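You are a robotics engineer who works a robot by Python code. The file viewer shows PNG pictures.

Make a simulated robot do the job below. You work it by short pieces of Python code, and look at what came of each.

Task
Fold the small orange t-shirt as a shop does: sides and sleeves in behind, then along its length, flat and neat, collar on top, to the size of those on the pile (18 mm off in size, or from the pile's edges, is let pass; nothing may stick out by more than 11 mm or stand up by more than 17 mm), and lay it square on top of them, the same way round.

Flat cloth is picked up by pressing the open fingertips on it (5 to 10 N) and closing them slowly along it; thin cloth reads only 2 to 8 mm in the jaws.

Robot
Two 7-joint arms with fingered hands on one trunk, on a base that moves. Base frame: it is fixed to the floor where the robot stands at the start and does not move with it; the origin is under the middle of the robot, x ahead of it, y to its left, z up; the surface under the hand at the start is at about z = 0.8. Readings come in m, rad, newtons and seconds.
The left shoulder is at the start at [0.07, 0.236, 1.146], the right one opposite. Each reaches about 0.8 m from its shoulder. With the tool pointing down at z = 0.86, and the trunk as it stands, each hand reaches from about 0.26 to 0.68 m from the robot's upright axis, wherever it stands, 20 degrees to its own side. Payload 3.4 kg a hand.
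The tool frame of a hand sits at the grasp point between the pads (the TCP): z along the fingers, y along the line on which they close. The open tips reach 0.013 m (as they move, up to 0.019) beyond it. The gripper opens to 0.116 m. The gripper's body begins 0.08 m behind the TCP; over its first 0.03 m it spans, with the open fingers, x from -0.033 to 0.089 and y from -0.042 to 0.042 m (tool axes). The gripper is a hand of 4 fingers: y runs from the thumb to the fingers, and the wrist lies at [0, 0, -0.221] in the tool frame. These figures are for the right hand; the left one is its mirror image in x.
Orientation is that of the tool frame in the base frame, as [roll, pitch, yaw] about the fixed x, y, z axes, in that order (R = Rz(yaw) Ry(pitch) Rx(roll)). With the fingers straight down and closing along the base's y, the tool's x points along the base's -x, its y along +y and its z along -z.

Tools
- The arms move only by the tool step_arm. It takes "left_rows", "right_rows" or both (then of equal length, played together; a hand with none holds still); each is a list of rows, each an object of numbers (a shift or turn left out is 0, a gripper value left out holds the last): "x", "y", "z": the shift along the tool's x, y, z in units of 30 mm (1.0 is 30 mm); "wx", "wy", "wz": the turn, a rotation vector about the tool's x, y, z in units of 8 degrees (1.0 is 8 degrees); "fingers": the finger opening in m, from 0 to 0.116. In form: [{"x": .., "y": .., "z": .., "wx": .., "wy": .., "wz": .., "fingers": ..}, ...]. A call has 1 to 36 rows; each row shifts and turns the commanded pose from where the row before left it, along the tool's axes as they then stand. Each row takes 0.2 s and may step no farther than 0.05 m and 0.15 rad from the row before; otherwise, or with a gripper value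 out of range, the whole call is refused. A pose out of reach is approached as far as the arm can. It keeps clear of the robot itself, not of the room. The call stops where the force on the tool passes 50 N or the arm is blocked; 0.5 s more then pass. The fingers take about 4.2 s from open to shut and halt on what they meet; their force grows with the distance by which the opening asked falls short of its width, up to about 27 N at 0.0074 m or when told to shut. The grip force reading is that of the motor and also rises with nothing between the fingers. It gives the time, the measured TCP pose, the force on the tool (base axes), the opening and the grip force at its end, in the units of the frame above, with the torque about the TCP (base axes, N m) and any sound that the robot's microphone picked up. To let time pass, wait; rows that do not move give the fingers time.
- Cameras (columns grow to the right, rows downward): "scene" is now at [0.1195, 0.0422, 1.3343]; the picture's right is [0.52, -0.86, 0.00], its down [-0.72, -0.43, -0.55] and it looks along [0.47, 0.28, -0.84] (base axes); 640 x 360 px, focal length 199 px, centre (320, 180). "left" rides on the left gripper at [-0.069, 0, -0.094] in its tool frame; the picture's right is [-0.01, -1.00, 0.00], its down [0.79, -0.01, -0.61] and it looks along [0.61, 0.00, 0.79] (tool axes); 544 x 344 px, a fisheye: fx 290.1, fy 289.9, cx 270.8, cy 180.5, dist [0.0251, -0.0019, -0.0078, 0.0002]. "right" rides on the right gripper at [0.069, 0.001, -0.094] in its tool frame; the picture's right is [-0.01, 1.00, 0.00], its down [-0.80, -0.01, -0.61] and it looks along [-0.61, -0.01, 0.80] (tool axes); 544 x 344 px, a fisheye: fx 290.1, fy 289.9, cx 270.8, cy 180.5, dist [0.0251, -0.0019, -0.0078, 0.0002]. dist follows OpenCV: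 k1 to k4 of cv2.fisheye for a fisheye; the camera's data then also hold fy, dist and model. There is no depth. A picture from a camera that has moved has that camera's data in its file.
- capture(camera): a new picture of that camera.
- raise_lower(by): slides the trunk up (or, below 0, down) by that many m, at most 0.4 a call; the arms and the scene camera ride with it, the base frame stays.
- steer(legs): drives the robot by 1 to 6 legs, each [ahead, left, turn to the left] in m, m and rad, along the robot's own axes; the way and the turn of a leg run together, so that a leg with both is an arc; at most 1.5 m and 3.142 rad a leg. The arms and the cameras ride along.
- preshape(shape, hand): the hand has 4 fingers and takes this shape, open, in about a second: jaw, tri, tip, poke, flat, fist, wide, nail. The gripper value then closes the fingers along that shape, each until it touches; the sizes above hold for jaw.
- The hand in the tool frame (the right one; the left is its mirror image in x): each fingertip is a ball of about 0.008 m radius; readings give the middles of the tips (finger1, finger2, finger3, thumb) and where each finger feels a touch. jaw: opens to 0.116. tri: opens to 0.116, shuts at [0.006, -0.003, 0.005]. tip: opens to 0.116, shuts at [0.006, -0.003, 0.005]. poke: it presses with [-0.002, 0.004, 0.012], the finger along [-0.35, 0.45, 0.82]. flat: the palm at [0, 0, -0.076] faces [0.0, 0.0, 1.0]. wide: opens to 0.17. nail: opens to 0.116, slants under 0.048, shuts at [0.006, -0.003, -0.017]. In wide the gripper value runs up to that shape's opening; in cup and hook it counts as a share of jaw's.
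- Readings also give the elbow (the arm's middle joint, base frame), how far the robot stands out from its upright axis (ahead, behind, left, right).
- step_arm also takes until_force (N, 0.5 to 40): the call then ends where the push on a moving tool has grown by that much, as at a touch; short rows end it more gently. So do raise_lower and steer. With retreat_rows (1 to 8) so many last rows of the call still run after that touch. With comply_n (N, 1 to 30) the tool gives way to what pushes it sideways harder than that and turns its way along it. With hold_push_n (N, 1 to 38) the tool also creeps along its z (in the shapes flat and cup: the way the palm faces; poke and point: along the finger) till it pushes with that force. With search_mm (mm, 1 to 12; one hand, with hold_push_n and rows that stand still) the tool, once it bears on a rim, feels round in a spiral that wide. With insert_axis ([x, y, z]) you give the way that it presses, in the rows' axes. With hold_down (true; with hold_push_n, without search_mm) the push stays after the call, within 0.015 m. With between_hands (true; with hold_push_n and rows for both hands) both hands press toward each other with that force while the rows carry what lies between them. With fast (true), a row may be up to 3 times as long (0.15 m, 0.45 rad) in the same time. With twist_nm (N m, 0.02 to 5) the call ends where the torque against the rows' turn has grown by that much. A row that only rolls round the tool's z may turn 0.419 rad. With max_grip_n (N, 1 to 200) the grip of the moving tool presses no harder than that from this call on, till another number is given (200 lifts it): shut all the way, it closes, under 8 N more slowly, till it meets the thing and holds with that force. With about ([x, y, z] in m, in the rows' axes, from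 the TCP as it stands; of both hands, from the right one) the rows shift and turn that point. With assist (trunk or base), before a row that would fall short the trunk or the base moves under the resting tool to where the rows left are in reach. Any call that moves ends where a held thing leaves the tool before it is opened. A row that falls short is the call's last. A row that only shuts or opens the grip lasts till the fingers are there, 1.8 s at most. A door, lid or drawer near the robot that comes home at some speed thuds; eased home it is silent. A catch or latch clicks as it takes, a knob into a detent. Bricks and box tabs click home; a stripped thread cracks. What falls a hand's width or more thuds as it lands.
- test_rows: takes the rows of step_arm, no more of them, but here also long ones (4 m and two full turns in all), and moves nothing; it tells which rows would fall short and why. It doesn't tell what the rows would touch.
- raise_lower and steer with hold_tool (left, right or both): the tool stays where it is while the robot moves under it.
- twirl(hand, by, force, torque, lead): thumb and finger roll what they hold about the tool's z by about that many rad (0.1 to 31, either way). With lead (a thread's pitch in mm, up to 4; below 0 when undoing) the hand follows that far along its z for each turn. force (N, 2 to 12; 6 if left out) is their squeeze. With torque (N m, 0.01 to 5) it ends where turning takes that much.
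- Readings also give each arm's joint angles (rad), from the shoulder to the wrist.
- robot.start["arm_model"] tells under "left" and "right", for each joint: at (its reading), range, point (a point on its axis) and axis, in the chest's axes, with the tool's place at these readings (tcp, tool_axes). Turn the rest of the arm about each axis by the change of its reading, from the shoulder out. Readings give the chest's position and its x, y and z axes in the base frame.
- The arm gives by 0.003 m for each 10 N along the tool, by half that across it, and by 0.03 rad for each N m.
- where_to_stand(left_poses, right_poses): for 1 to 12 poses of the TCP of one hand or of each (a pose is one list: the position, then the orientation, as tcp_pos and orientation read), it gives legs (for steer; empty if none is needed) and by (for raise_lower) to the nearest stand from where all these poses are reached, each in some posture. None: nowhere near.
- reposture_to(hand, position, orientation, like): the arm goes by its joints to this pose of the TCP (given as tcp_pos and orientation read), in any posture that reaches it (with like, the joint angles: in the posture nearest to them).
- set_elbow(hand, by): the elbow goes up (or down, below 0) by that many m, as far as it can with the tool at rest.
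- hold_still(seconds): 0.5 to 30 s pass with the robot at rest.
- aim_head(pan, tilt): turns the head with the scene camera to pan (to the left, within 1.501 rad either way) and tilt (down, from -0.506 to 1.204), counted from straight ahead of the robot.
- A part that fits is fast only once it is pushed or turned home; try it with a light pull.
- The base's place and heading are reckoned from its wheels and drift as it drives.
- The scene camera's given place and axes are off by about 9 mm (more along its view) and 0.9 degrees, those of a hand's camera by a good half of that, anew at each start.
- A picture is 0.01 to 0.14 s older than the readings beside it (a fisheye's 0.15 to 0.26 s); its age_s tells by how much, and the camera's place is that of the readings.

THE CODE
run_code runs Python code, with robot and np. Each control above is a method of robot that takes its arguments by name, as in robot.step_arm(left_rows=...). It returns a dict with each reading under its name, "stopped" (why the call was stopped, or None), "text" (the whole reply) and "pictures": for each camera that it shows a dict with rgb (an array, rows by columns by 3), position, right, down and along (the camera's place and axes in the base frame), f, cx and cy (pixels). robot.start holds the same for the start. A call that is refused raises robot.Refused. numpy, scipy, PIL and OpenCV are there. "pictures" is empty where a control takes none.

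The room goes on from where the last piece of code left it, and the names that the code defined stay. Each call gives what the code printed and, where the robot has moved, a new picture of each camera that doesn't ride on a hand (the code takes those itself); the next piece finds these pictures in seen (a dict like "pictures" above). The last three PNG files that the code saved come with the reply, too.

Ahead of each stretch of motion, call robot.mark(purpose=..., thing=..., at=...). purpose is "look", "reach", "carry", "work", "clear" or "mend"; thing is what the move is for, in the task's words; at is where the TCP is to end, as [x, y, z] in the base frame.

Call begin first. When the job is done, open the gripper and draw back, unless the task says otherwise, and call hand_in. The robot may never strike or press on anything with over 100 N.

Request:
begin()

```text
The code runs in /workdir/runs/start0.
clock: 0.0
left_tcp_pos: [0.3298, 0.358, 1.0742]
left_orientation: [-3.14, 0.0, 3.142]
left_wrist_force: [0.0, 0.0, 0.0]
left_ft_torque: [0.0, 0.0, 0.0]
left_grip_width: 0.1159
left_gripper_force: 0.1
left_shape: jaw
left_fingertips: [[-0.0191, 0.0671, 0.0046], [0.0191, 0.0658, 0.0046], [0.019, -0.0652, 0.0046], [-0.0195, -0.0659, 0.0045]]
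left_joint angles: [1.36, 1.543, -0.82, 2.171, -1.253, 2.011, -0.874]
left_elbow: [0.102, 0.509, 1.159]
right_tcp_pos: [0.4723, 0.05, 1.1093]
right_orientation: [-3.14, 0.0, 3.142]
right_wrist_force: [0.0, 0.0, 0.0]
right_ft_torque: [0.0, 0.0, 0.0]
right_grip_width: 0.1159
right_gripper_force: 0.1
right_shape: jaw
right_fingertips: [[0.0193, 0.0658, 0.0048], [-0.0189, 0.0657, 0.0057], [-0.0194, -0.0663, 0.0048], [0.0193, -0.0659, 0.0047]]
right_joint angles: [2.267, -0.058, -1.984, 1.084, -0.759, 1.567, 2.557]
right_elbow: [0.286, -0.194, 1.312]
trunk travel left (down, up): [-0.653, 0.287]
robot x, y, heading: [-0.0013, 0.0018, 0.006]
stands out: [0.52, 0.26, 0.58, 0.29]
chest position: [0.0026, 0.0019, 1.1461]
chest axes: [[1.0, 0.0, -0.0023], [0.0, 1.0, -0.0017], [0.0023, 0.0017, 1.0]]
head pan, tilt: [0.541, 0.988]
at 0 s; pictures: scene
```

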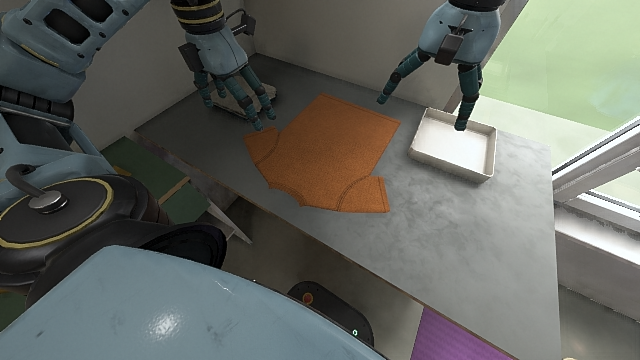

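```python
from PIL import Image
import cv2, json
print(robot.start.keys())
print({k:v for k,v in robot.start['pictures']['scene'].items() if k!='rgb'})
print(robot.start['arm_model'])
P0={}
for c in ['scene','left','right']:
    r=robot.capture(camera=c)
    P0[c]=r['pictures'][c]
    print({k:v for k,v in P0[c].items() if k!='rgb'})
    Image.fromarray(P0[c]['rgb']).resize((P0[c]['rgb'].shape[1]*2,P0[c]['rgb'].shape[0]*2),Image.LANCZOS).save(f'{c}0.png')
```

```text
dict_keys(['stopped', 'text', 'clock', 'left_tcp_pos', 'left_orientation', 'left_wrist_force', 'left_ft_torque', 'left_grip_width', 'left_gripper_force', 'left_shape', 'left_fingertips', 'left_joint angles', 'left_elbow', 'right_tcp_pos', 'right_orientation', 'right_wrist_force', 'right_ft_torque', 'right_grip_width', 'right_gripper_force', 'right_shape', 'right_fingertips', 'right_joint angles', 'right_elbow', 'trunk travel left (down, up)', 'robot x, y, heading', 'stands out', 'chest position', 'chest axes', 'head pan, tilt', 'pictures', 'arm_model'])
{'position': array([0.1195, 0.0422, 1.3343]), 'right': array([ 5.151e-01, -8.571e-01,  3.000e-04]), 'down': array([-0.7166, -0.4309, -0.5485]), 'along': array([ 0.4703,  0.2824, -0.8361]), 'f': 199.3, 'cx': 320.0, 'cy': 180.0, 'age_s': 0.046}
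{'left': {'at': [1.35944, 1.54339, -0.82083, 2.17049, -1.2528, 2.01044, -0.87511], 'range': [[-1.15192, 2.96706], [-0.40143, 2.56563], [-2.56563, 2.56563], [0.03491, 2.51327], [-2.86234, 2.86234], [-2.00713, 2.00713], [-3.00197, 3.00197]], 'point': [[0.0674, 0.1673, 0.0005], [0.0674, 0.2342, 0.0006], [0.0696, 0.3162, 0.0003], [0.0993, 0.507, 0.0143], [0.1811, 0.4738, 0.064], [0.3239, 0.3538, 0.1522], [0.3242, 0.3539, 0.0972]], 'axis': [[0.0, -1.0, -0.0017], [0.2075, -0.0016, 0.9782], [-0.0268, -0.9996, 0.004], [0.5147, -0.0173, -0.8572], [-0.6923, 0.5815, -0.4273], [0.6414, 0.7672, 0.0049], [-0.0046, -0.0025, 1.0]], 'slides': [False, False, False, False, False, False, False], 'tcp': [0.325, 0.3543, -0.0692], 'tool_axes': [[-1.0, 0.0007, -0.0046], [0.0007, 1.0, 0.0025], [0.0046, 0.0025, -1.0]]}, 'right': {'at': [2.26771, -0.05672, -1.98461, 1.08385, -0.75957, 1.56748, 2.55761], 'range': [[-1.15192, 2.96706], [-0.40143, 2.56563], [-2.56563, 2.56563], [0.03491, 2.51327], [-2.86234, 2.86234], [-2.00713, 2.00713], [-3.00197, 3.00197]], 'point': [[0.0674, -0.1711, 0.0], [0.0674, -0.238, -0.0002], [0.1301, -0.2335, 0.0526], [0.2827, -0.1966, 0.1659], [0.3526, -0.1264, 0.1868], [0.4663, 0.0458, 0.1869], [0.4666, 0.0459, 0.1319]], 'axis': [[0.0, -1.0, -0.0017], [0.6436, 0.0013, -0.7653], [0.7641, 0.0556, 0.6427], [-0.6068, 0.4002, 0.6868], [0.5511, 0.8345, 0.0006], [-0.8345, 0.5511, -0.0026], [0.0043, 0.0019, -1.0]], 'slides': [False, False, False, False, False, False, False], 'tcp': [0.4673, 0.0462, -0.0345], 'tool_axes': [[-1.0, -0.0003, -0.0043], [-0.0003, 1.0, 0.0019], [0.0043, 0.0019, -1.0]]}}
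{'position': array([0.1195, 0.0422, 1.3343]), 'right': array([ 5.151e-01, -8.571e-01,  3.000e-04]), 'down': array([-0.7166, -0.4309, -0.5485]), 'along': array([ 0.4703,  0.2824, -0.8361]), 'f': 199.3, 'cx': 320.0, 'cy': 180.0, 'age_s': 0.046}
{'position': array([0.399 , 0.3579, 1.1692]), 'right': array([ 0.0081, -1.    ,  0.001 ]), 'down': array([-0.7947, -0.0058,  0.607 ]), 'along': array([-0.607 , -0.0056, -0.7947]), 'f': 290.1, 'cx': 270.8, 'cy': 180.5, 'fy': 289.9, 'dist': array([ 0.0251, -0.0019, -0.0078,  0.0002]), 'model': 'fisheye', 'age_s': 0.244}
{'position': array([0.4027, 0.0497, 1.2041]), 'right': array([ 0.0087,  1.    , -0.0016]), 'down': array([ 0.795 , -0.006 ,  0.6066]), 'along': array([ 0.6066, -0.0066, -0.795 ]), 'f': 290.1, 'cx': 270.8, 'cy': 180.5, 'fy': 289.9, 'dist': array([ 0.0251, -0.0019, -0.0078,  0.0002]), 'model': 'fisheye', 'age_s': 0.206}
at 0 s; pictures: scene0.png, left0.png, right0.png
```

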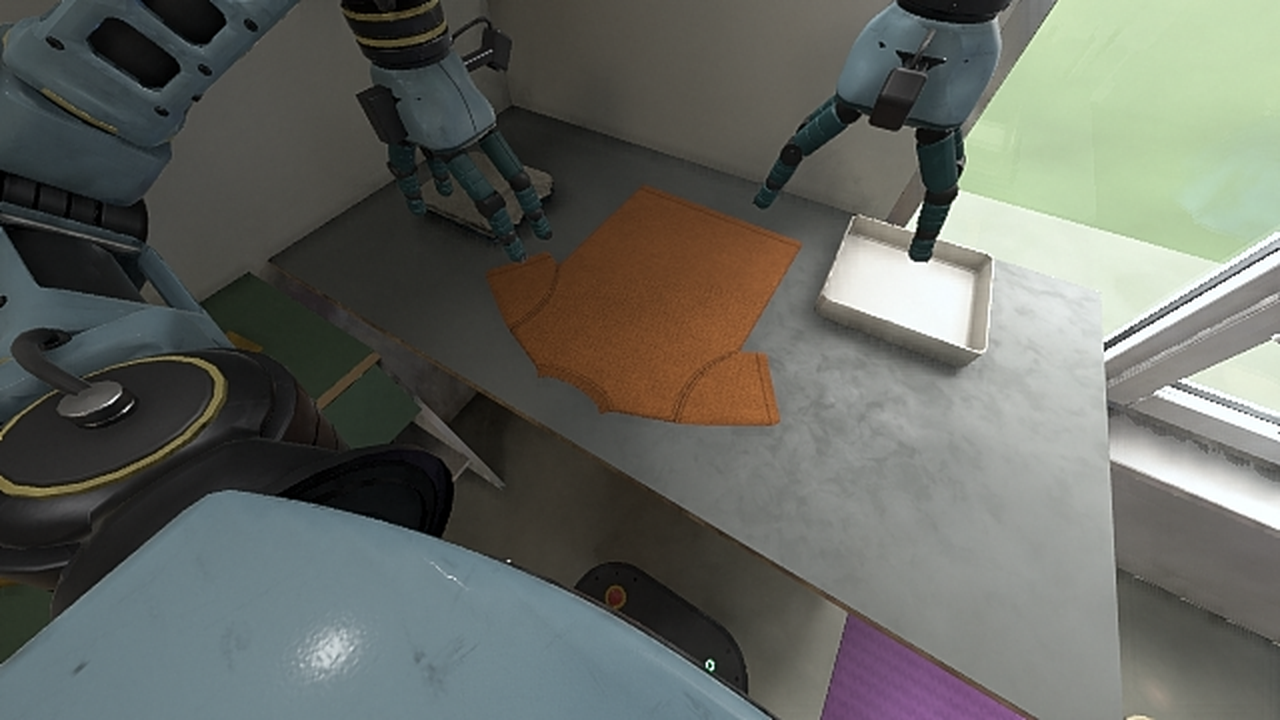

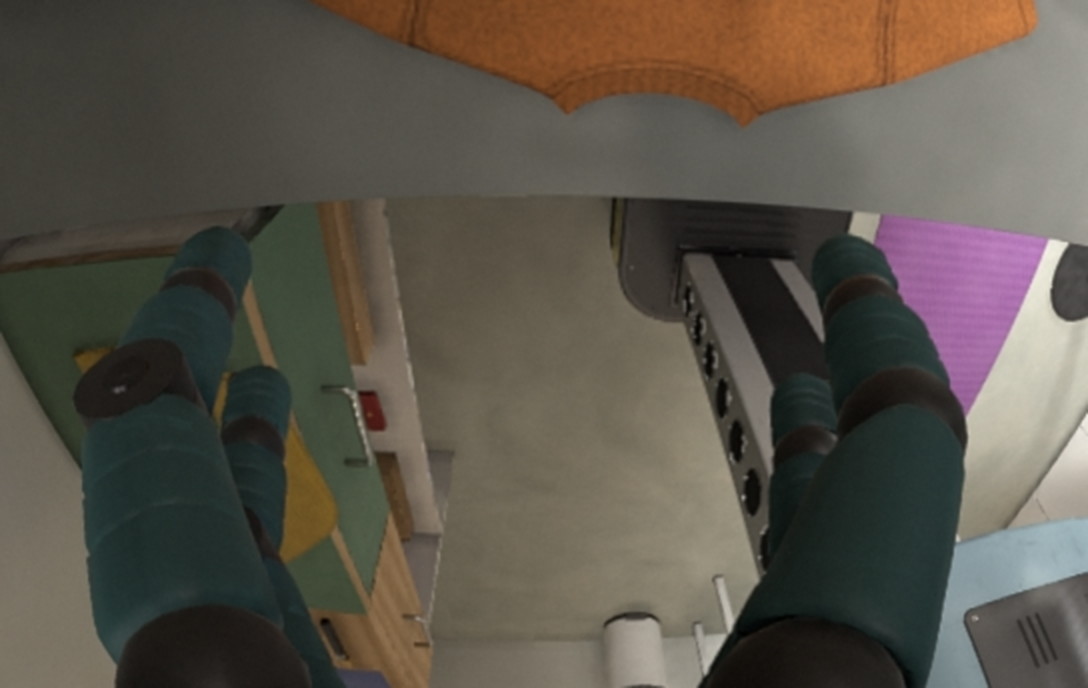

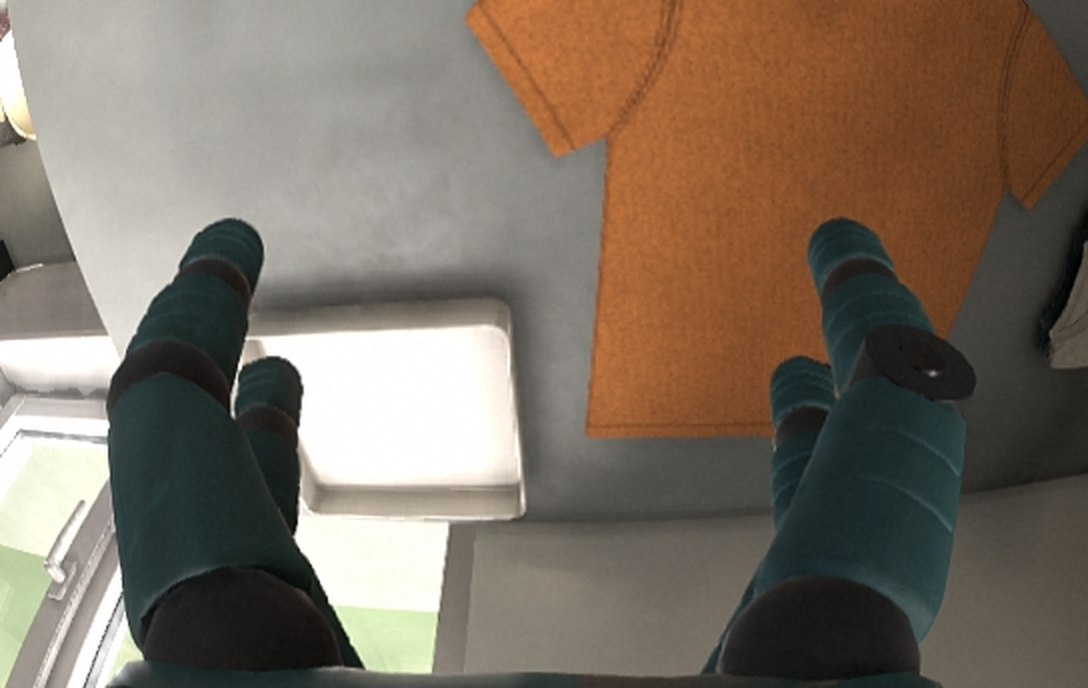

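```python
from scipy.spatial.transform import Rotation as Rot
from PIL import ImageDraw
def proj(p,X):
    X=np.asarray(X,float); d=X-p['position']
    x=d@p['right']; y=d@p['down']; z=d@p['along']
    if p.get('model')=='fisheye':
        r=np.hypot(x,y); th=np.arctan2(r,z); k=p['dist']
        td=th*(1+k[0]*th**2+k[1]*th**4+k[2]*th**6+k[3]*th**8)
        s=td/np.maximum(r,1e-9)
        u=p['cx']+p['f']*x*s; v=p['cy']+p['fy']*y*s
        u=np.where(th>1.4,-1e4,u)
    else:
        u=p['cx']+p['f']*x/z; v=p['cy']+p['f']*y/z
        u=np.where(z<=0,-1e4,u)
    return np.stack([u,v],-1)
def ray(p,uv):
    u,v=uv
    if p.get('model')=='fisheye':
        a=(u-p['cx'])/p['f']; b=(v-p['cy'])/p['fy']; td=np.hypot(a,b); th=td; k=p['dist']
        for _ in range(20):
            th=td/(1+k[0]*th**2+k[1]*th**4+k[2]*th**6+k[3]*th**8)
        s=np.sin(th)/max(td,1e-9); d=a*s*p['right']+b*s*p['down']+np.cos(th)*p['along']
    else:
        d=(u-p['cx'])/p['f']*p['right']+(v-p['cy'])/p['f']*p['down']+p['along']
    return d/np.linalg.norm(d)
def hit(p,uv,z=0.8):
    d=ray(p,uv); t=(z-p['position'][2])/d[2]; return p['position']+t*d
def ortho(p,z=0.8,xr=(0.2,0.85),yr=(-0.2,0.85),res=0.001,name=None,grid=0.05,gain=1.0):
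    xs=np.arange(xr[1],xr[0],-res); ys=np.arange(yr[1],yr[0],-res)
    X,Y=np.meshgrid(xs,ys,indexing='ij')
    uv=proj(p,np.stack([X,Y,np.full_like(X,z)],-1)).astype(np.float32)
    im=cv2.remap(p['rgb'],uv[...,0],uv[...,1],cv2.INTER_CUBIC)
    im=np.clip(im.astype(float)*gain,0,255).astype(np.uint8)
    if name:
        I=Image.fromarray(im); D=ImageDraw.Draw(I,'RGBA')
        if grid:
            for x in np.arange(np.ceil(xr[0]/grid)*grid,xr[1],grid):
                r=(xr[1]-x)/res; D.line([(0,r),(I.width,r)],fill=(0,255,255,60)); D.text((2,r),f'{x:.2f}',fill=(255,255,0,255))
            for y in np.arange(np.ceil(yr[0]/grid)*grid,yr[1],grid):
                c=(yr[1]-y)/res; D.line([(c,0),(c,I.height)],fill=(0,255,255,60)); D.text((c+2,2),f'{y:.2f}',fill=(255,255,0,255))
        I.save(name)
    return im
for c in P0: ortho(P0[c],name=f'o_{c}.png',gain=1.3)
```

```text
at 0 s; pictures: o_scene.png, o_left.png, o_right.png
```

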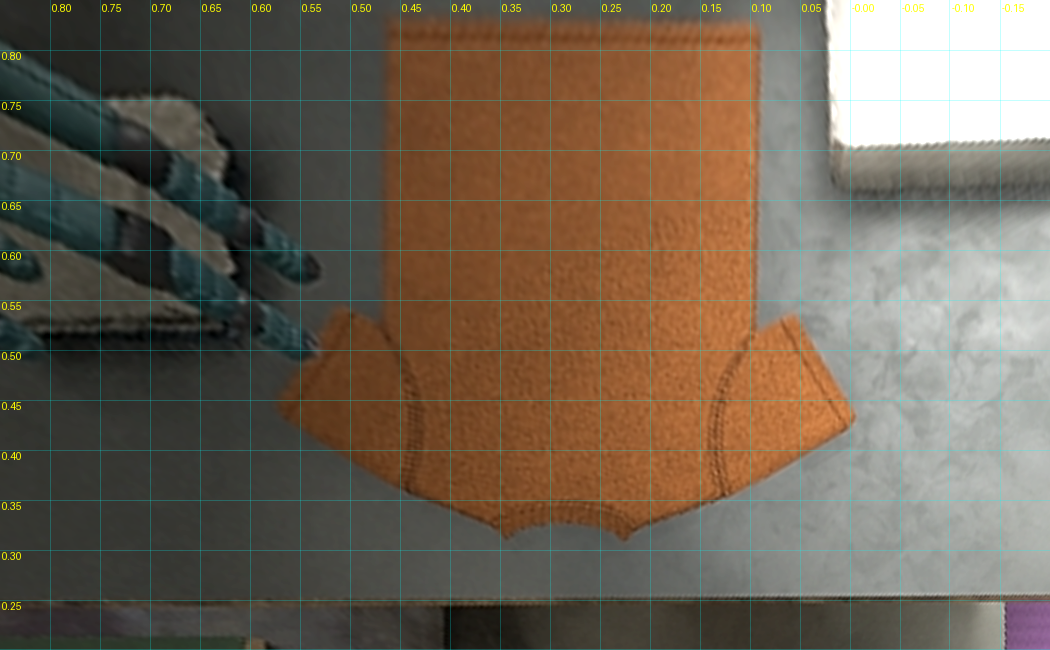

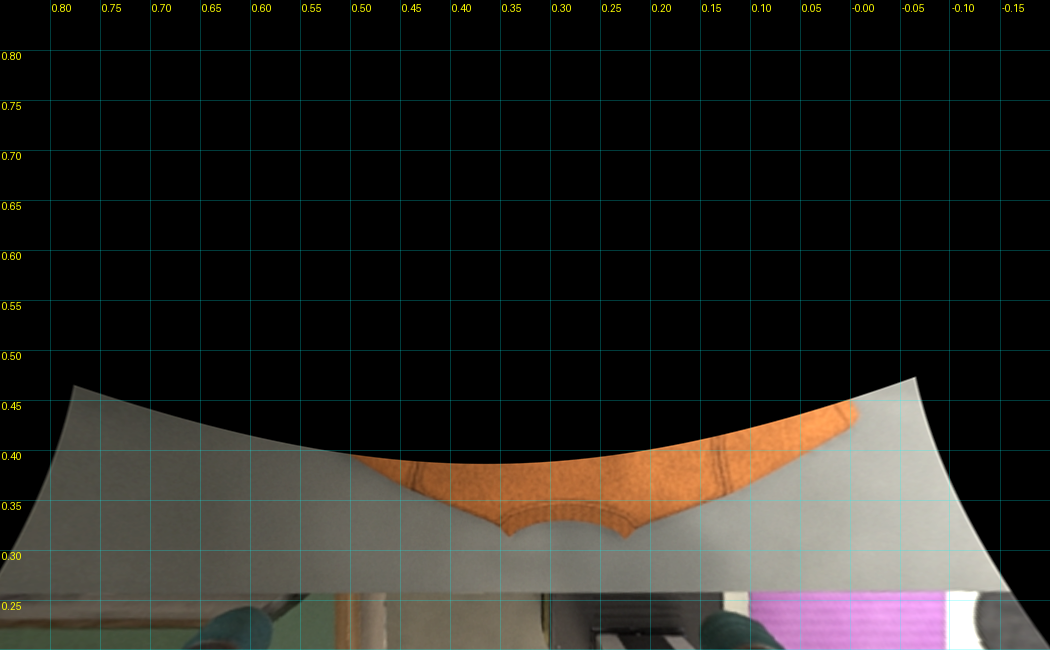

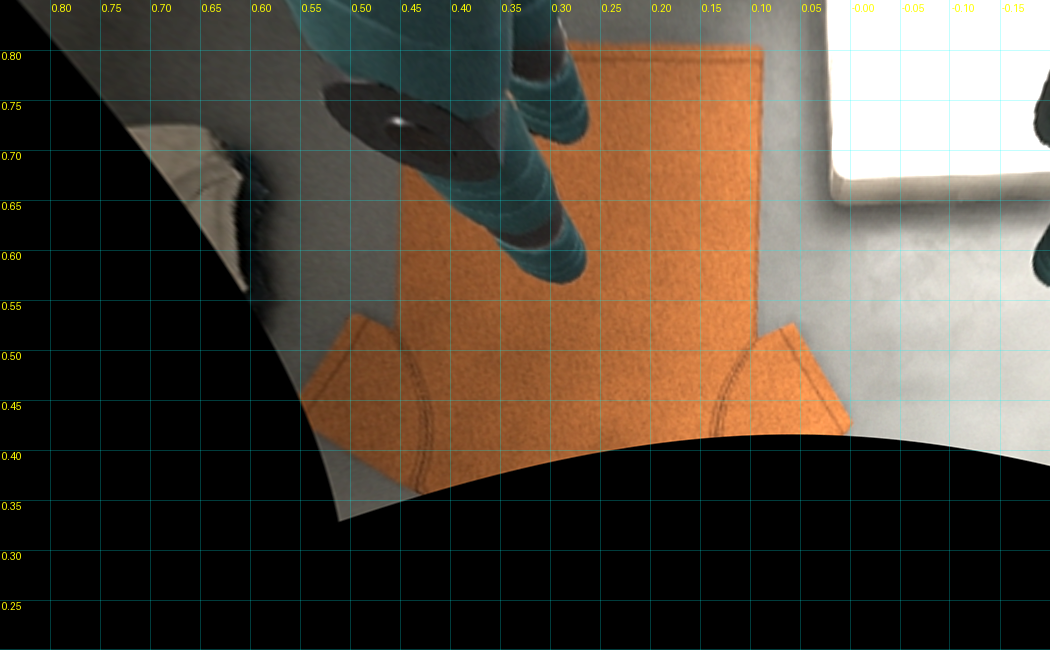

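```python
ortho(P0['scene'],z=0.0,xr=(-0.3,1.3),yr=(-0.8,1.6),res=0.002,name='a.png',grid=0.1,gain=2)
ortho(P0['left'],z=0.0,xr=(-1.0,0.6),yr=(-0.8,1.6),res=0.002,name='b.png',grid=0.1,gain=1.6)
ortho(P0['scene'],z=0.8,xr=(0.1,1.1),yr=(-0.7,1.3),res=0.0016,name='c.png',grid=0.1,gain=1.6)
```

```text
at 0 s; pictures: a.png, b.png, c.png
```

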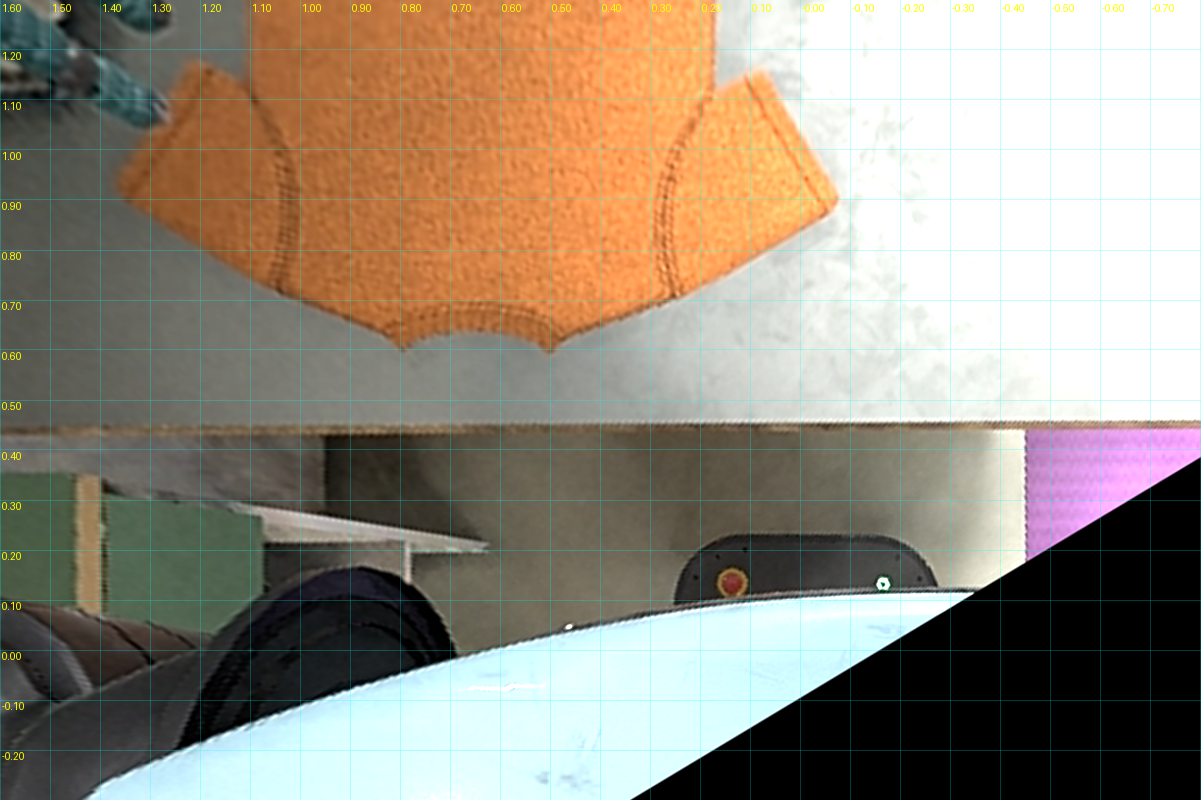

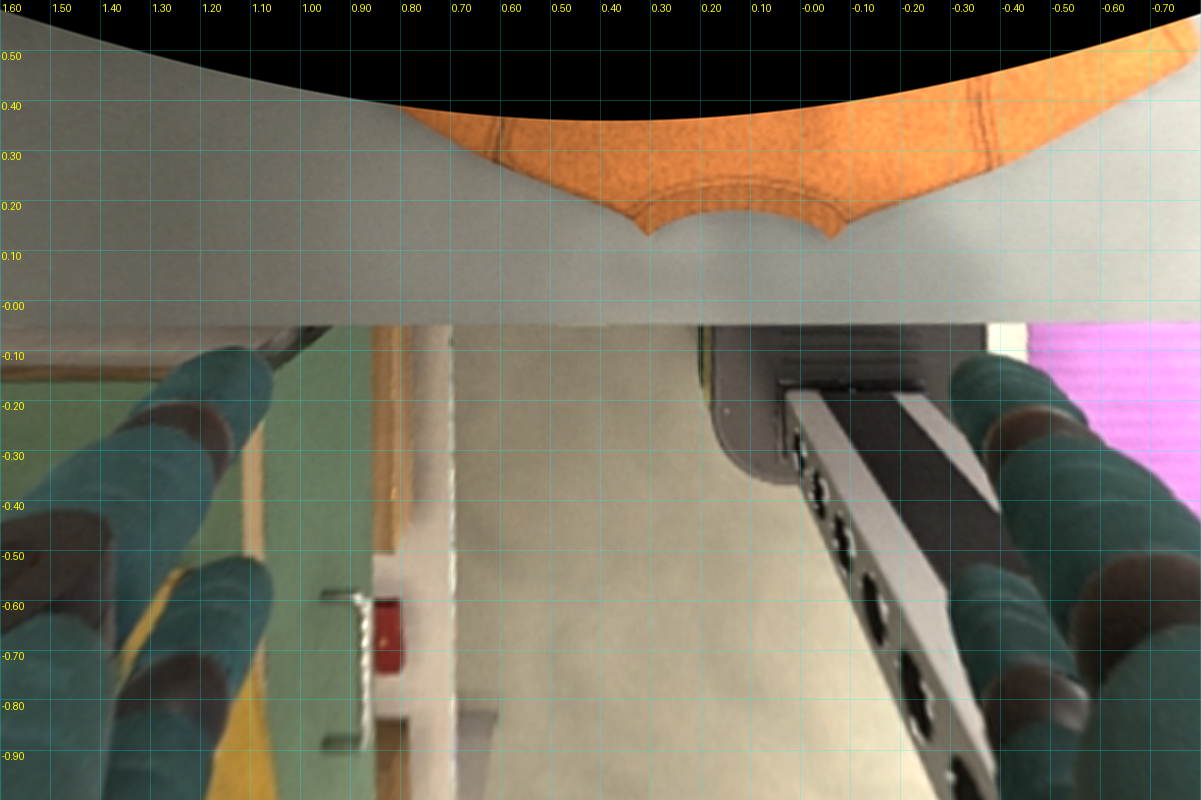

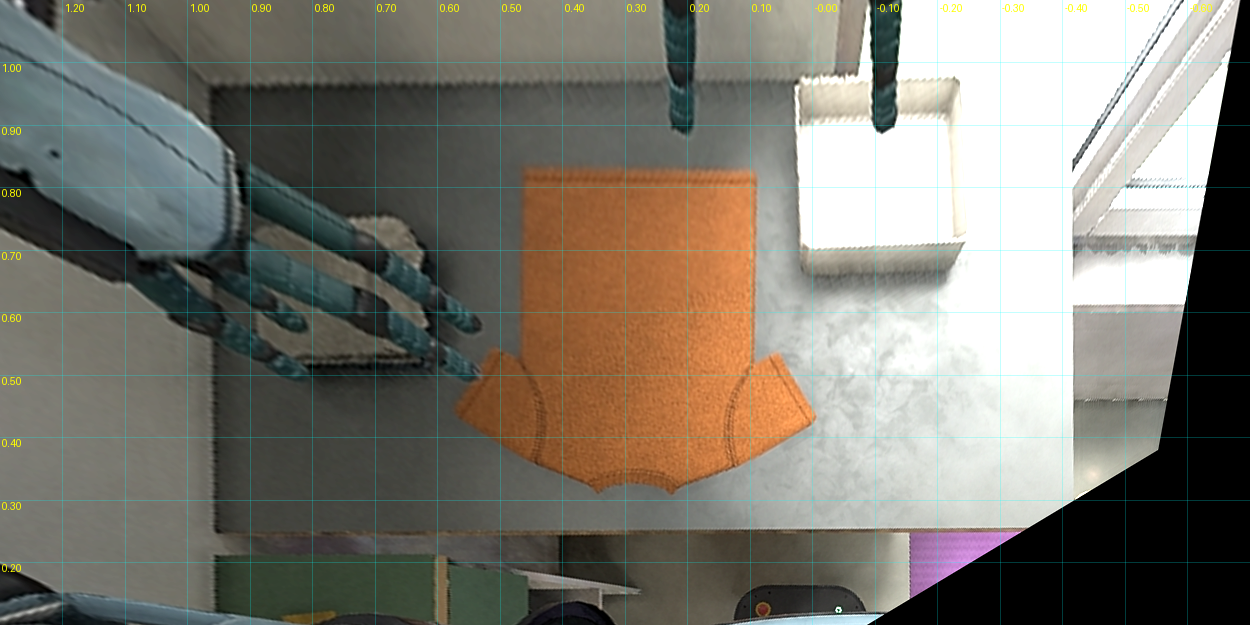

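```python
def crop(p,box,s,name,gamma=0.7):
    im=p['rgb'][box[1]:box[3],box[0]:box[2]].astype(float)/255
    im=(im**gamma*255).astype(np.uint8)
    Image.fromarray(im).resize((im.shape[1]*s,im.shape[0]*s),Image.BICUBIC).save(name)
crop(P0['scene'],(80,110,300,290),5,'a.png',0.55)
crop(P0['left'],(0,80,300,344),4,'b.png',0.6)
crop(P0['scene'],(180,50,300,140),9,'c.png',0.55)
```

```text
at 0 s; pictures: a.png, b.png, c.png
```

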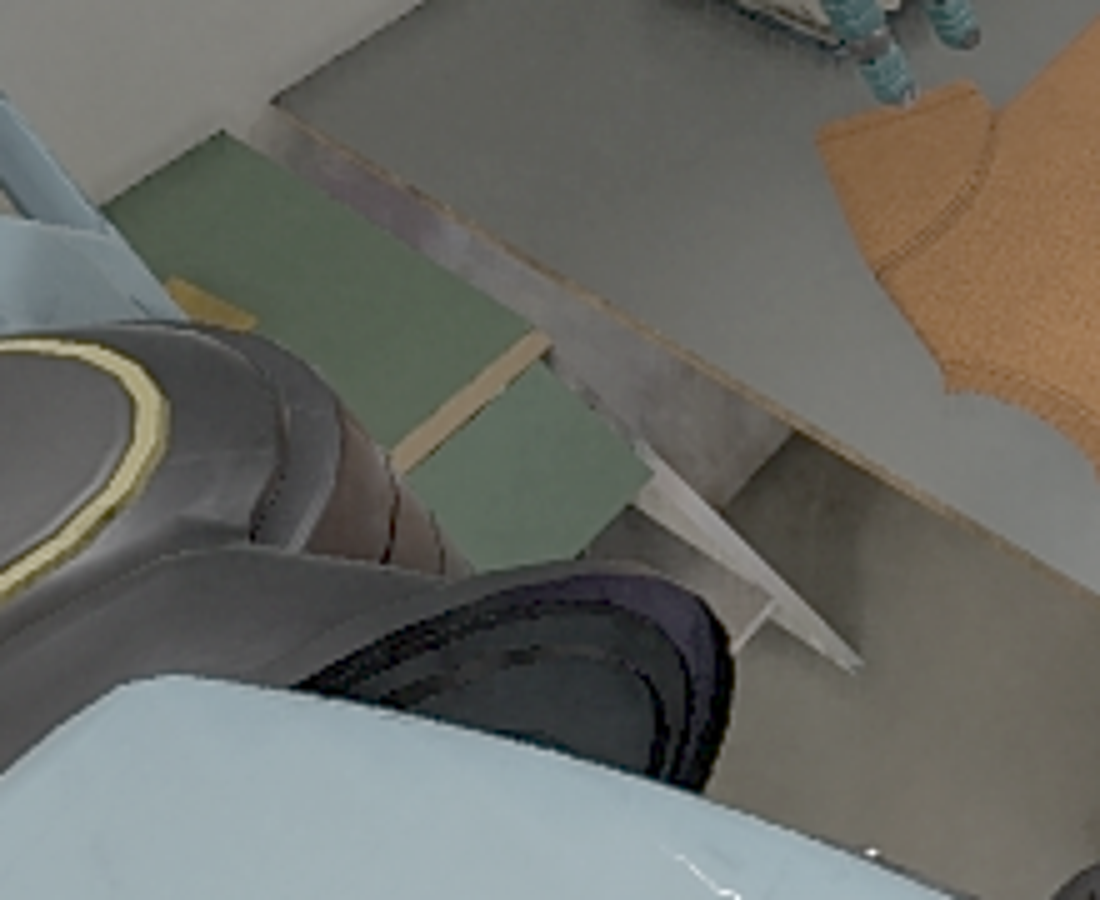

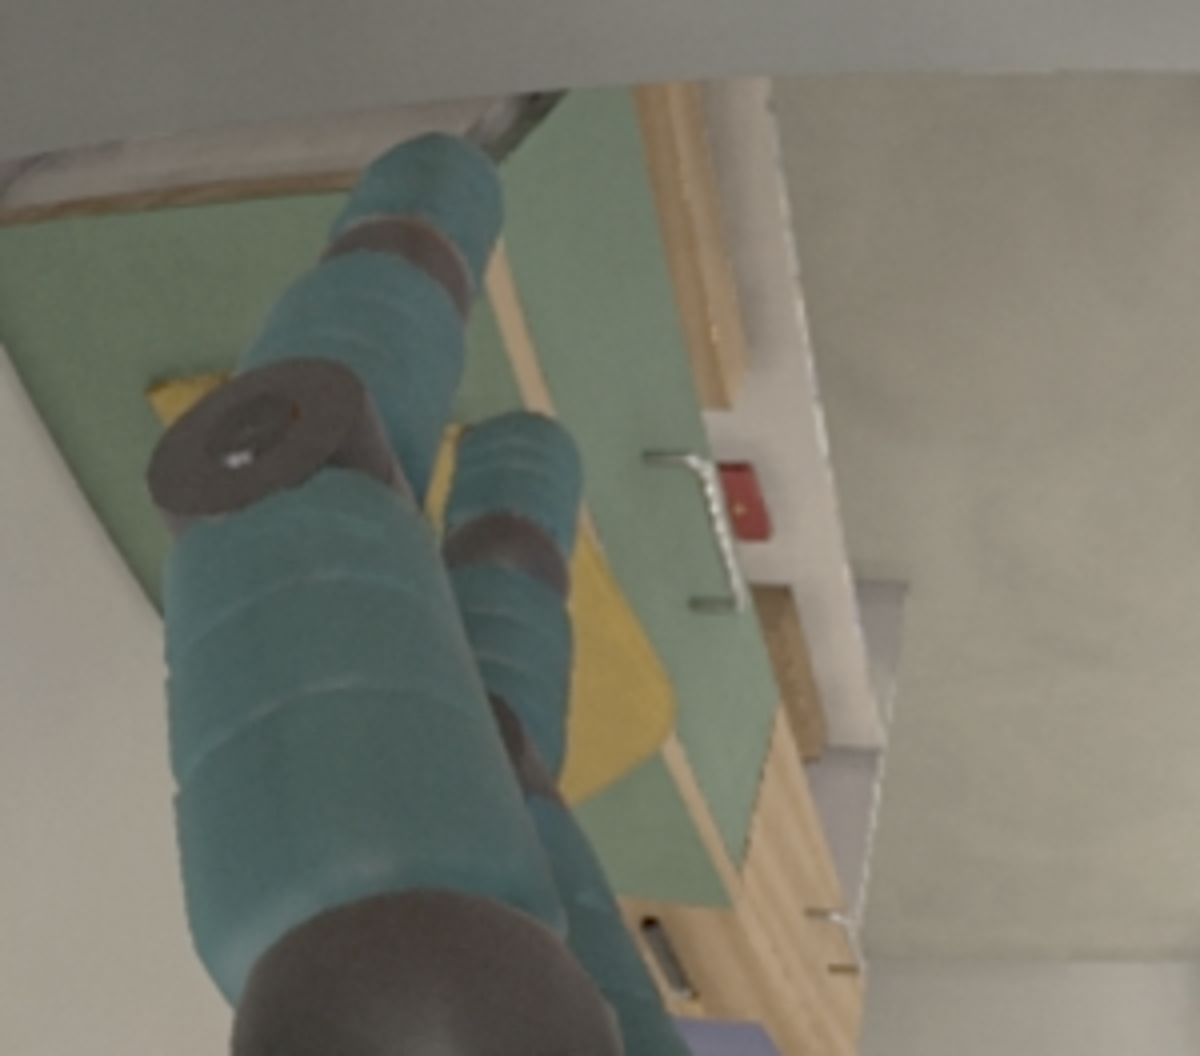

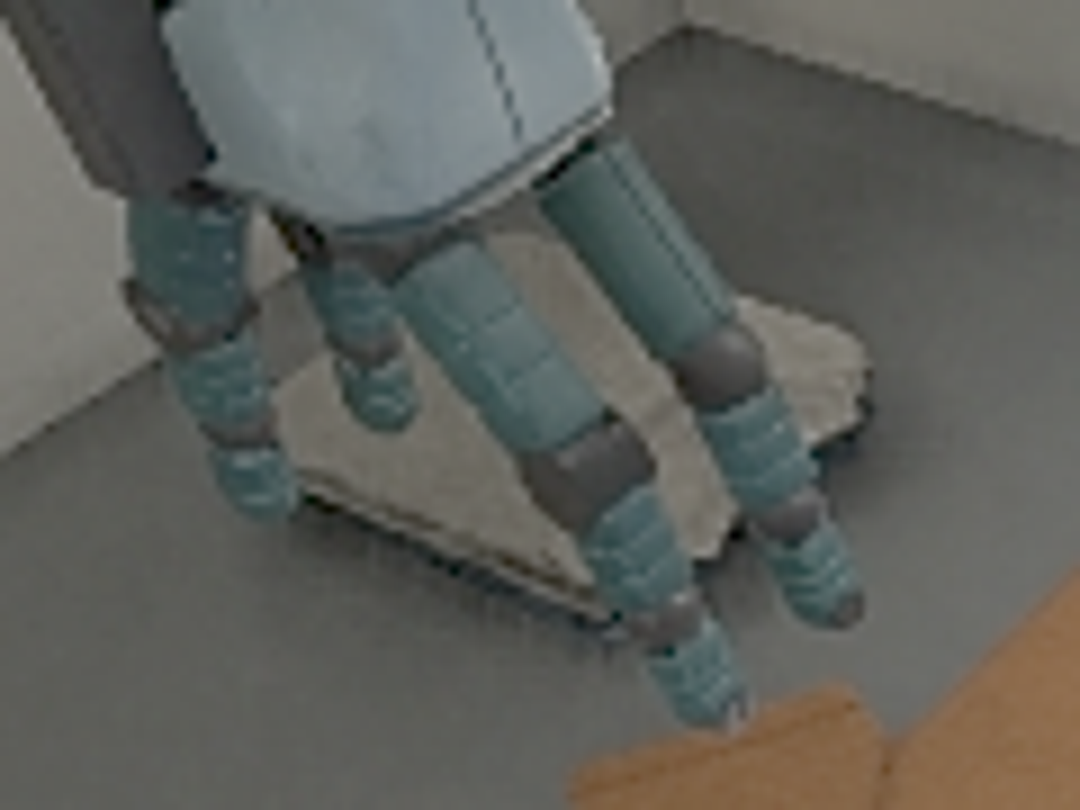

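```python
AM=robot.start['arm_model']
def rodr(a,t):
    a=np.asarray(a,float); a=a/np.linalg.norm(a); K=np.array([[0,-a[2],a[1]],[a[2],0,-a[0]],[-a[1],a[0],0]])
    return np.eye(3)+np.sin(t)*K+(1-np.cos(t))*K@K
def fk(h,q):
    m=AM[h]; R=np.eye(3); t=np.zeros(3); pts=[]; axs=[]
    for i in range(7):
        p=np.array(m['point'][i]); a=np.array(m['axis'][i])
        pts.append(R@p+t); axs.append(R@a)
        Ri=rodr(a,q[i]-m['at'][i]); ti=p-Ri@p
        t=R@ti+t; R=R@Ri
    return R@np.array(m['tcp'])+t, R@np.array(m['tool_axes']).T, np.array(pts), np.array(axs)
print(fk('left',AM['left']['at'])[:2])
SH={h:np.array(AM[h]['point'][1]) for h in AM}
def ik(h,p,R,q0,elb=None,it=60):
    q=np.array(q0,float); lo,hi=np.array(AM[h]['range']).T
    for k in range(it):
        P,Rm,pts,axs=fk(h,q)
        e=np.r_[p-P,0.3*Rot.from_matrix(R@Rm.T).as_rotvec()]
        J=np.vstack([np.cross(axs,P-pts).T,0.3*axs.T])
        Ji=J.T@np.linalg.inv(J@J.T+1e-4*np.eye(6)); dq=Ji@e
        if elb is not None and k<it-15:
            Je=np.zeros((3,7)); Je[:,:3]=np.cross(axs[:3],pts[3]-pts[:3]).T
            dq+=(np.eye(7)-Ji@J)@(Je.T@(elb-pts[3]))*6
        n=np.abs(dq).max()
        if n>0.3: dq*=0.3/n
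        q=np.clip(q+dq,lo+0.03,hi-0.03)
        if elb is None and np.linalg.norm(e)<1e-4: break
    return q,np.linalg.norm(e)
def Rz(a): return rodr([0,0,1],a)
RD=np.diag([-1.,1,-1])
def toch(b,p,R,zc=1.146):
    Q=Rz(b[2]).T; return Q@(np.array(p)-[b[0],b[1],zc]),Q@R
for name,b,ps in [('F1',(0.17,0.24,np.radians(40)),{'left':[(0.47,0.53,0.81),(0.47,0.375,0.96),(0.47,0.22,0.82)],'right':[(0.78,0.45,0.81),(0.78,0.30,0.82)]}),
                  ('F2',(0.18,-0.05,np.radians(45)),{'left':[(0.47,0.02,0.81),(0.47,0.175,0.96),(0.47,0.33,0.82)],'right':[(0.78,0.10,0.81),(0.78,0.25,0.82)]})]:
    for h in ps:
        for p in ps[h]:
            pc,Rc=toch(b,p,RD)
            s=1 if h=='left' else -1
            q,e=ik(h,pc,Rc,AM[h]['at'],elb=np.array([0.15,s*0.5,0.0]),it=100)
            print(name,h,p,pc.round(2),q.round(2),round(e,4),fk(h,q)[2][3].round(2))
for c in ['left','right']:
    pass
print(robot.where_to_stand(left_poses=[[0.47,0.53,0.81,np.pi,0,np.pi],[0.47,0.22,0.82,np.pi,0,np.pi]],right_poses=[[0.78,0.45,0.81,np.pi,0,np.pi],[0.78,0.30,0.82,np.pi,0,np.pi]]))
```

```text
(array([ 0.325 ,  0.3543, -0.0692]), array([[-1.0e+00,  7.0e-04,  4.6e-03],
       [ 7.0e-04,  1.0e+00,  2.5e-03],
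       [-4.6e-03,  2.5e-03, -1.0e+00]]))
F1 left (0.47, 0.53, 0.81) [ 0.42  0.03 -0.34] [ 1.33  0.4  -1.66  1.72 -1.82  1.43 -0.92] 0.0 [ 0.32  0.31 -0.06]
F1 left (0.47, 0.375, 0.96) [ 0.32 -0.09 -0.19] [ 1.66  0.03 -1.54  1.77 -1.47  1.59 -0.53] 0.0 [0.34 0.21 0.03]
F1 left (0.47, 0.22, 0.82) [ 0.22 -0.21 -0.33] [ 1.11 -0.37 -1.66  1.41 -2.    1.61 -0.41] 0.0422 [ 0.29  0.11 -0.11]
F1 right (0.78, 0.45, 0.81) [ 0.6  -0.23 -0.34] [ 1.39  0.45 -1.65  0.88 -1.6   1.35  2.71] 0.0 [ 0.32 -0.33 -0.05]
F1 right (0.78, 0.3, 0.82) [ 0.51 -0.35 -0.33] [ 1.46  1.02 -1.75  1.49 -1.61  1.3   2.75] 0.0 [ 0.23 -0.46 -0.02]
F2 left (0.47, 0.02, 0.81) [ 0.25 -0.16 -0.34] [ 1.18 -0.23 -1.68  1.58 -1.95  1.56 -0.52] 0.0 [ 0.31  0.14 -0.1 ]
F2 left (0.47, 0.175, 0.96) [ 0.36 -0.05 -0.19] [ 1.65  0.19 -1.54  1.77 -1.48  1.6  -0.77] 0.0 [0.34 0.26 0.02]
F2 left (0.47, 0.33, 0.82) [ 0.47  0.06 -0.33] [ 1.37  0.43 -1.64  1.55 -1.75  1.41 -1.22] 0.0 [ 0.32  0.32 -0.05]
F2 right (0.78, 0.1, 0.81) [ 0.53 -0.32 -0.34] [ 1.42  0.89 -1.71  1.37 -1.62  1.3   2.85] 0.0 [ 0.26 -0.43 -0.03]
F2 right (0.78, 0.25, 0.82) [ 0.64 -0.21 -0.33] [ 1.41  0.11 -1.75  0.3  -1.43  1.37  2.54] 0.0 [ 0.34 -0.24 -0.05]
{'stopped': None, 'text': 'legs: None\nby: None', 'legs': None, 'by': None, 'pictures': {}}
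at 0 s; pictures: scene
```

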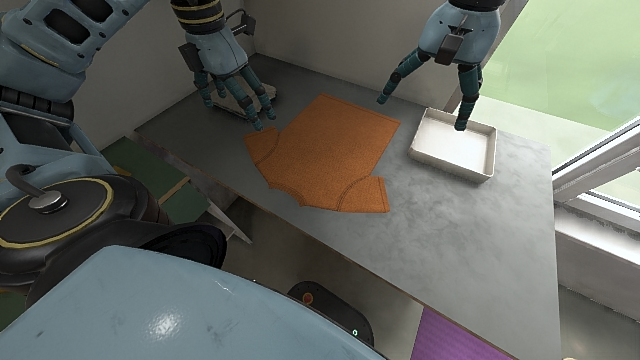

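```python
ST=dict(robot.start)
def upd(r,show=True):
    global ST
    ST={**ST,**{k:v for k,v in r.items() if k!='pictures'}}
    if show:
        print('t',ST['clock'],'stopped',r.get('stopped'),'base',ST['robot x, y, heading'],'chest',ST['chest position'])
        for h in ['left','right']:
            print(' ',h,ST[h+'_tcp_pos'],ST[h+'_orientation'],'F',ST[h+'_wrist_force'],'w',ST[h+'_grip_width'],'gf',ST[h+'_gripper_force'],'q',ST[h+'_joint angles'])
    return r
def leg_to(x,y,psi):
    bx,by,bh=ST['robot x, y, heading']; th=psi-bh
    d=Rz(-bh)[:2,:2]@np.array([x-bx,y-by])
    if abs(th)>1e-4:
        V=np.array([[np.sin(th),-(1-np.cos(th))],[1-np.cos(th),np.sin(th)]])/th
        d=np.linalg.solve(V,d)
    return [float(d[0]),float(d[1]),float(th)]
def cap(c):
    return robot.capture(camera=c)['pictures'][c]
def save(p,name,s=2,gamma=0.8):
    im=((p['rgb']/255.)**gamma*255).astype(np.uint8)
    Image.fromarray(im).resize((im.shape[1]*s,im.shape[0]*s),Image.LANCZOS).save(name)
robot.mark(purpose='reach',thing='right sleeve and right hem corner of the orange t-shirt',at=[0.46,0.03,0.81])
leg=leg_to(0.185,0.0,np.radians(35)); print(leg)
r=upd(robot.steer(legs=[leg])); print(r['text'])
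r=upd(robot.aim_head(pan=0.1,tilt=1.05),False)
P1={c:cap(c) for c in ['scene','left','right']}
for c in P1: save(P1[c],c+'.png')
```

```text
[0.17968890843686683, -0.059167172053056966, 0.6048652381980153]
t 2.7 stopped None base [0.1857, -0.0068, 0.609] chest [0.1853, -0.0004, 1.1461]
  left [0.2511, 0.4783, 1.0742] [-3.14, 0.0, -2.536] F [0.0, 0.1, 0.1] w 0.1159 gf 0.0 q [1.36, 1.543, -0.82, 2.171, -1.251, 2.011, -0.874]
  right [0.5435, 0.307, 1.1097] [-3.14, 0.0, -2.534] F [-0.5, -0.3, -0.1] w 0.1159 gf 0.1 q [2.267, -0.058, -1.984, 1.082, -0.759, 1.569, 2.557]
clock: 2.7
left_tcp_pos: [0.2511, 0.4783, 1.0742]
left_orientation: [-3.14, 0.0, -2.536]
left_wrist_force: [0.0, 0.1, 0.1]
left_ft_torque: [0.01, 0.01, -0.01]
left_grip_width: 0.1159
left_gripper_force: 0.0
left_shape: jaw
left_fingertips: [[-0.0191, 0.0671, 0.0046], [0.0191, 0.0658, 0.0046], [0.019, -0.0652, 0.0046], [-0.0195, -0.0659, 0.0045]]
left_joint angles: [1.36, 1.543, -0.82, 2.171, -1.251, 2.011, -0.874]
left_elbow: [-0.022, 0.473, 1.159]
right_tcp_pos: [0.5435, 0.307, 1.1097]
right_orientation: [-3.14, 0.0, -2.534]
right_wrist_force: [-0.5, -0.3, -0.1]
right_ft_torque: [0.07, -0.08, 0.01]
right_grip_width: 0.1159
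right_gripper_force: 0.1
right_shape: jaw
right_fingertips: [[0.0193, 0.0658, 0.0048], [-0.0189, 0.0657, 0.0057], [-0.0194, -0.0663, 0.0048], [0.0193, -0.0659, 0.0047]]
right_joint angles: [2.267, -0.058, -1.984, 1.082, -0.759, 1.569, 2.557]
right_elbow: [0.53, 0.0, 1.312]
trunk travel left (down, up): [-0.653, 0.287]
robot x, y, heading: [0.1857, -0.0068, 0.609]
stands out: [0.52, 0.26, 0.58, 0.29]
chest position: [0.1853, -0.0004, 1.1461]
chest axes: [[0.8214, 0.5704, -0.002], [-0.5704, 0.8214, -0.0017], [0.0006, 0.0025, 1.0]]
head pan, tilt: [0.541, 0.988]
at 4 s; pictures: scene, scene.png, left.png, right.png
```

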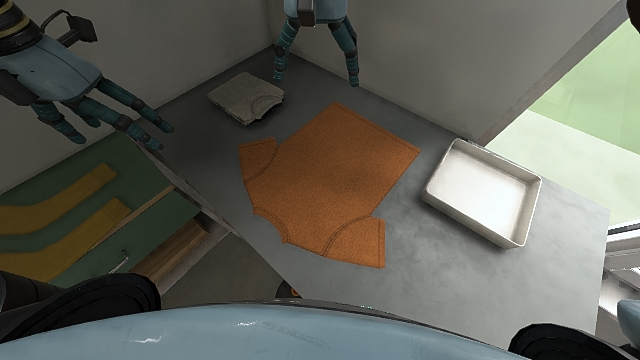

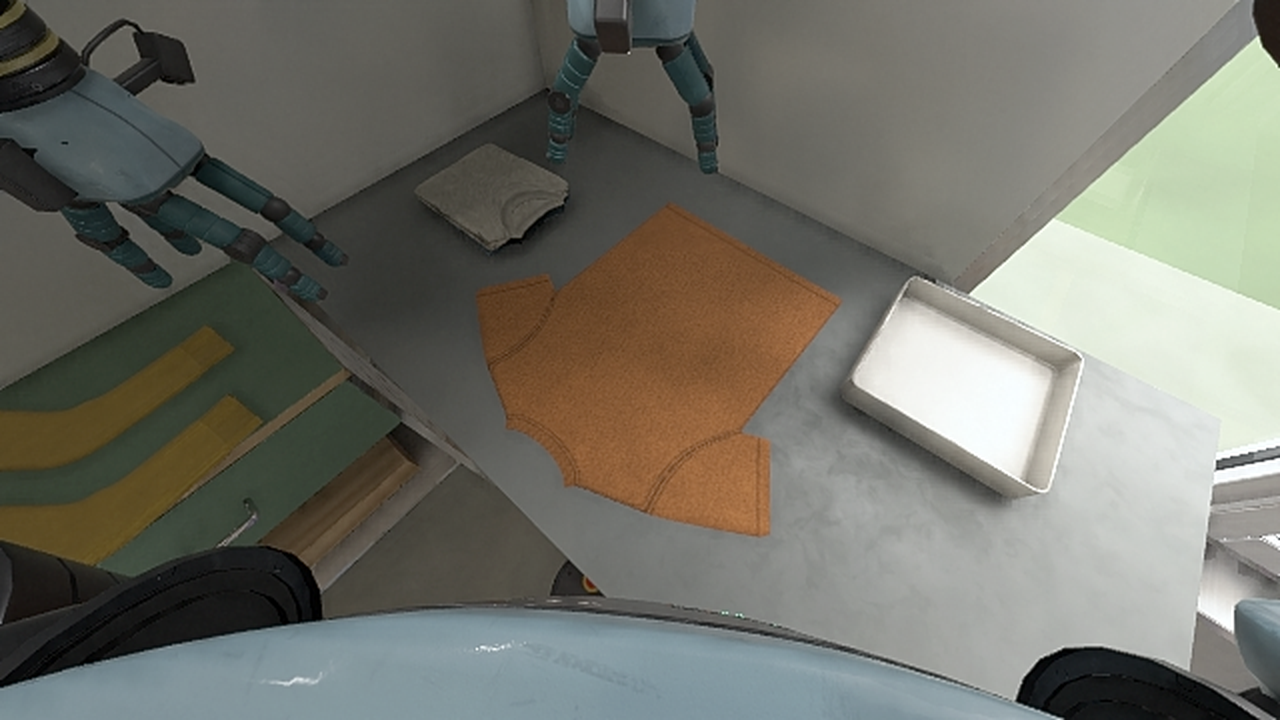

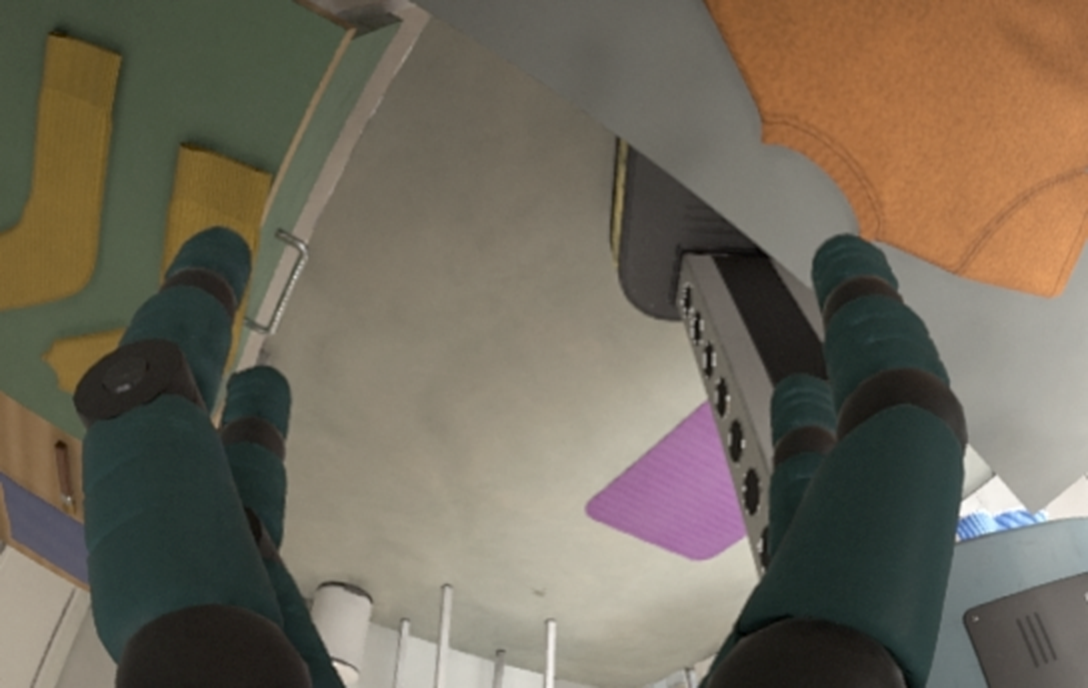

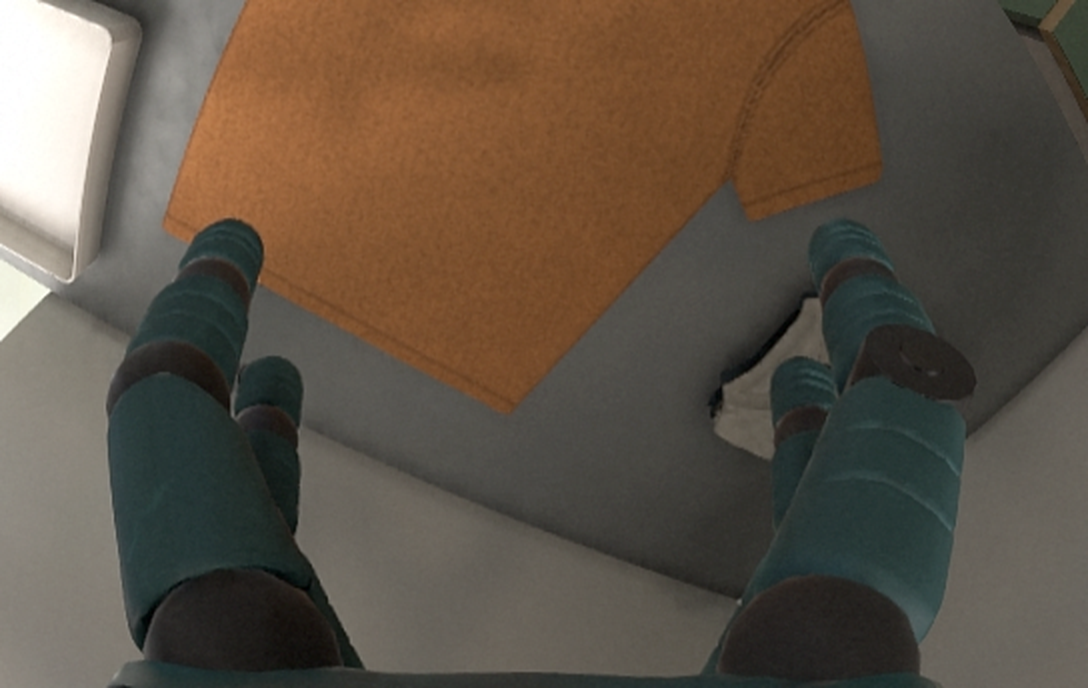

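```python
from skimage import measure as skm
```

```text
Traceback (most recent call last):
  File "code7", line 2, in <module>
    from skimage import measure as skm
ModuleNotFoundError: No module named 'skimage'
at 4 s; pictures: none, as the robot has not moved
```

```python
ortho(P1['scene'],name='a.png',gain=1.4,xr=(0.2,0.9),yr=(-0.1,0.95))
ortho(P1['right'],name='b.png',gain=1.4,xr=(0.2,0.9),yr=(-0.1,0.95))
crop(P1['scene'],(195,60,295,135),12,'c.png',0.6)
```

```text
at 4 s; pictures: a.png, b.png, c.png
```

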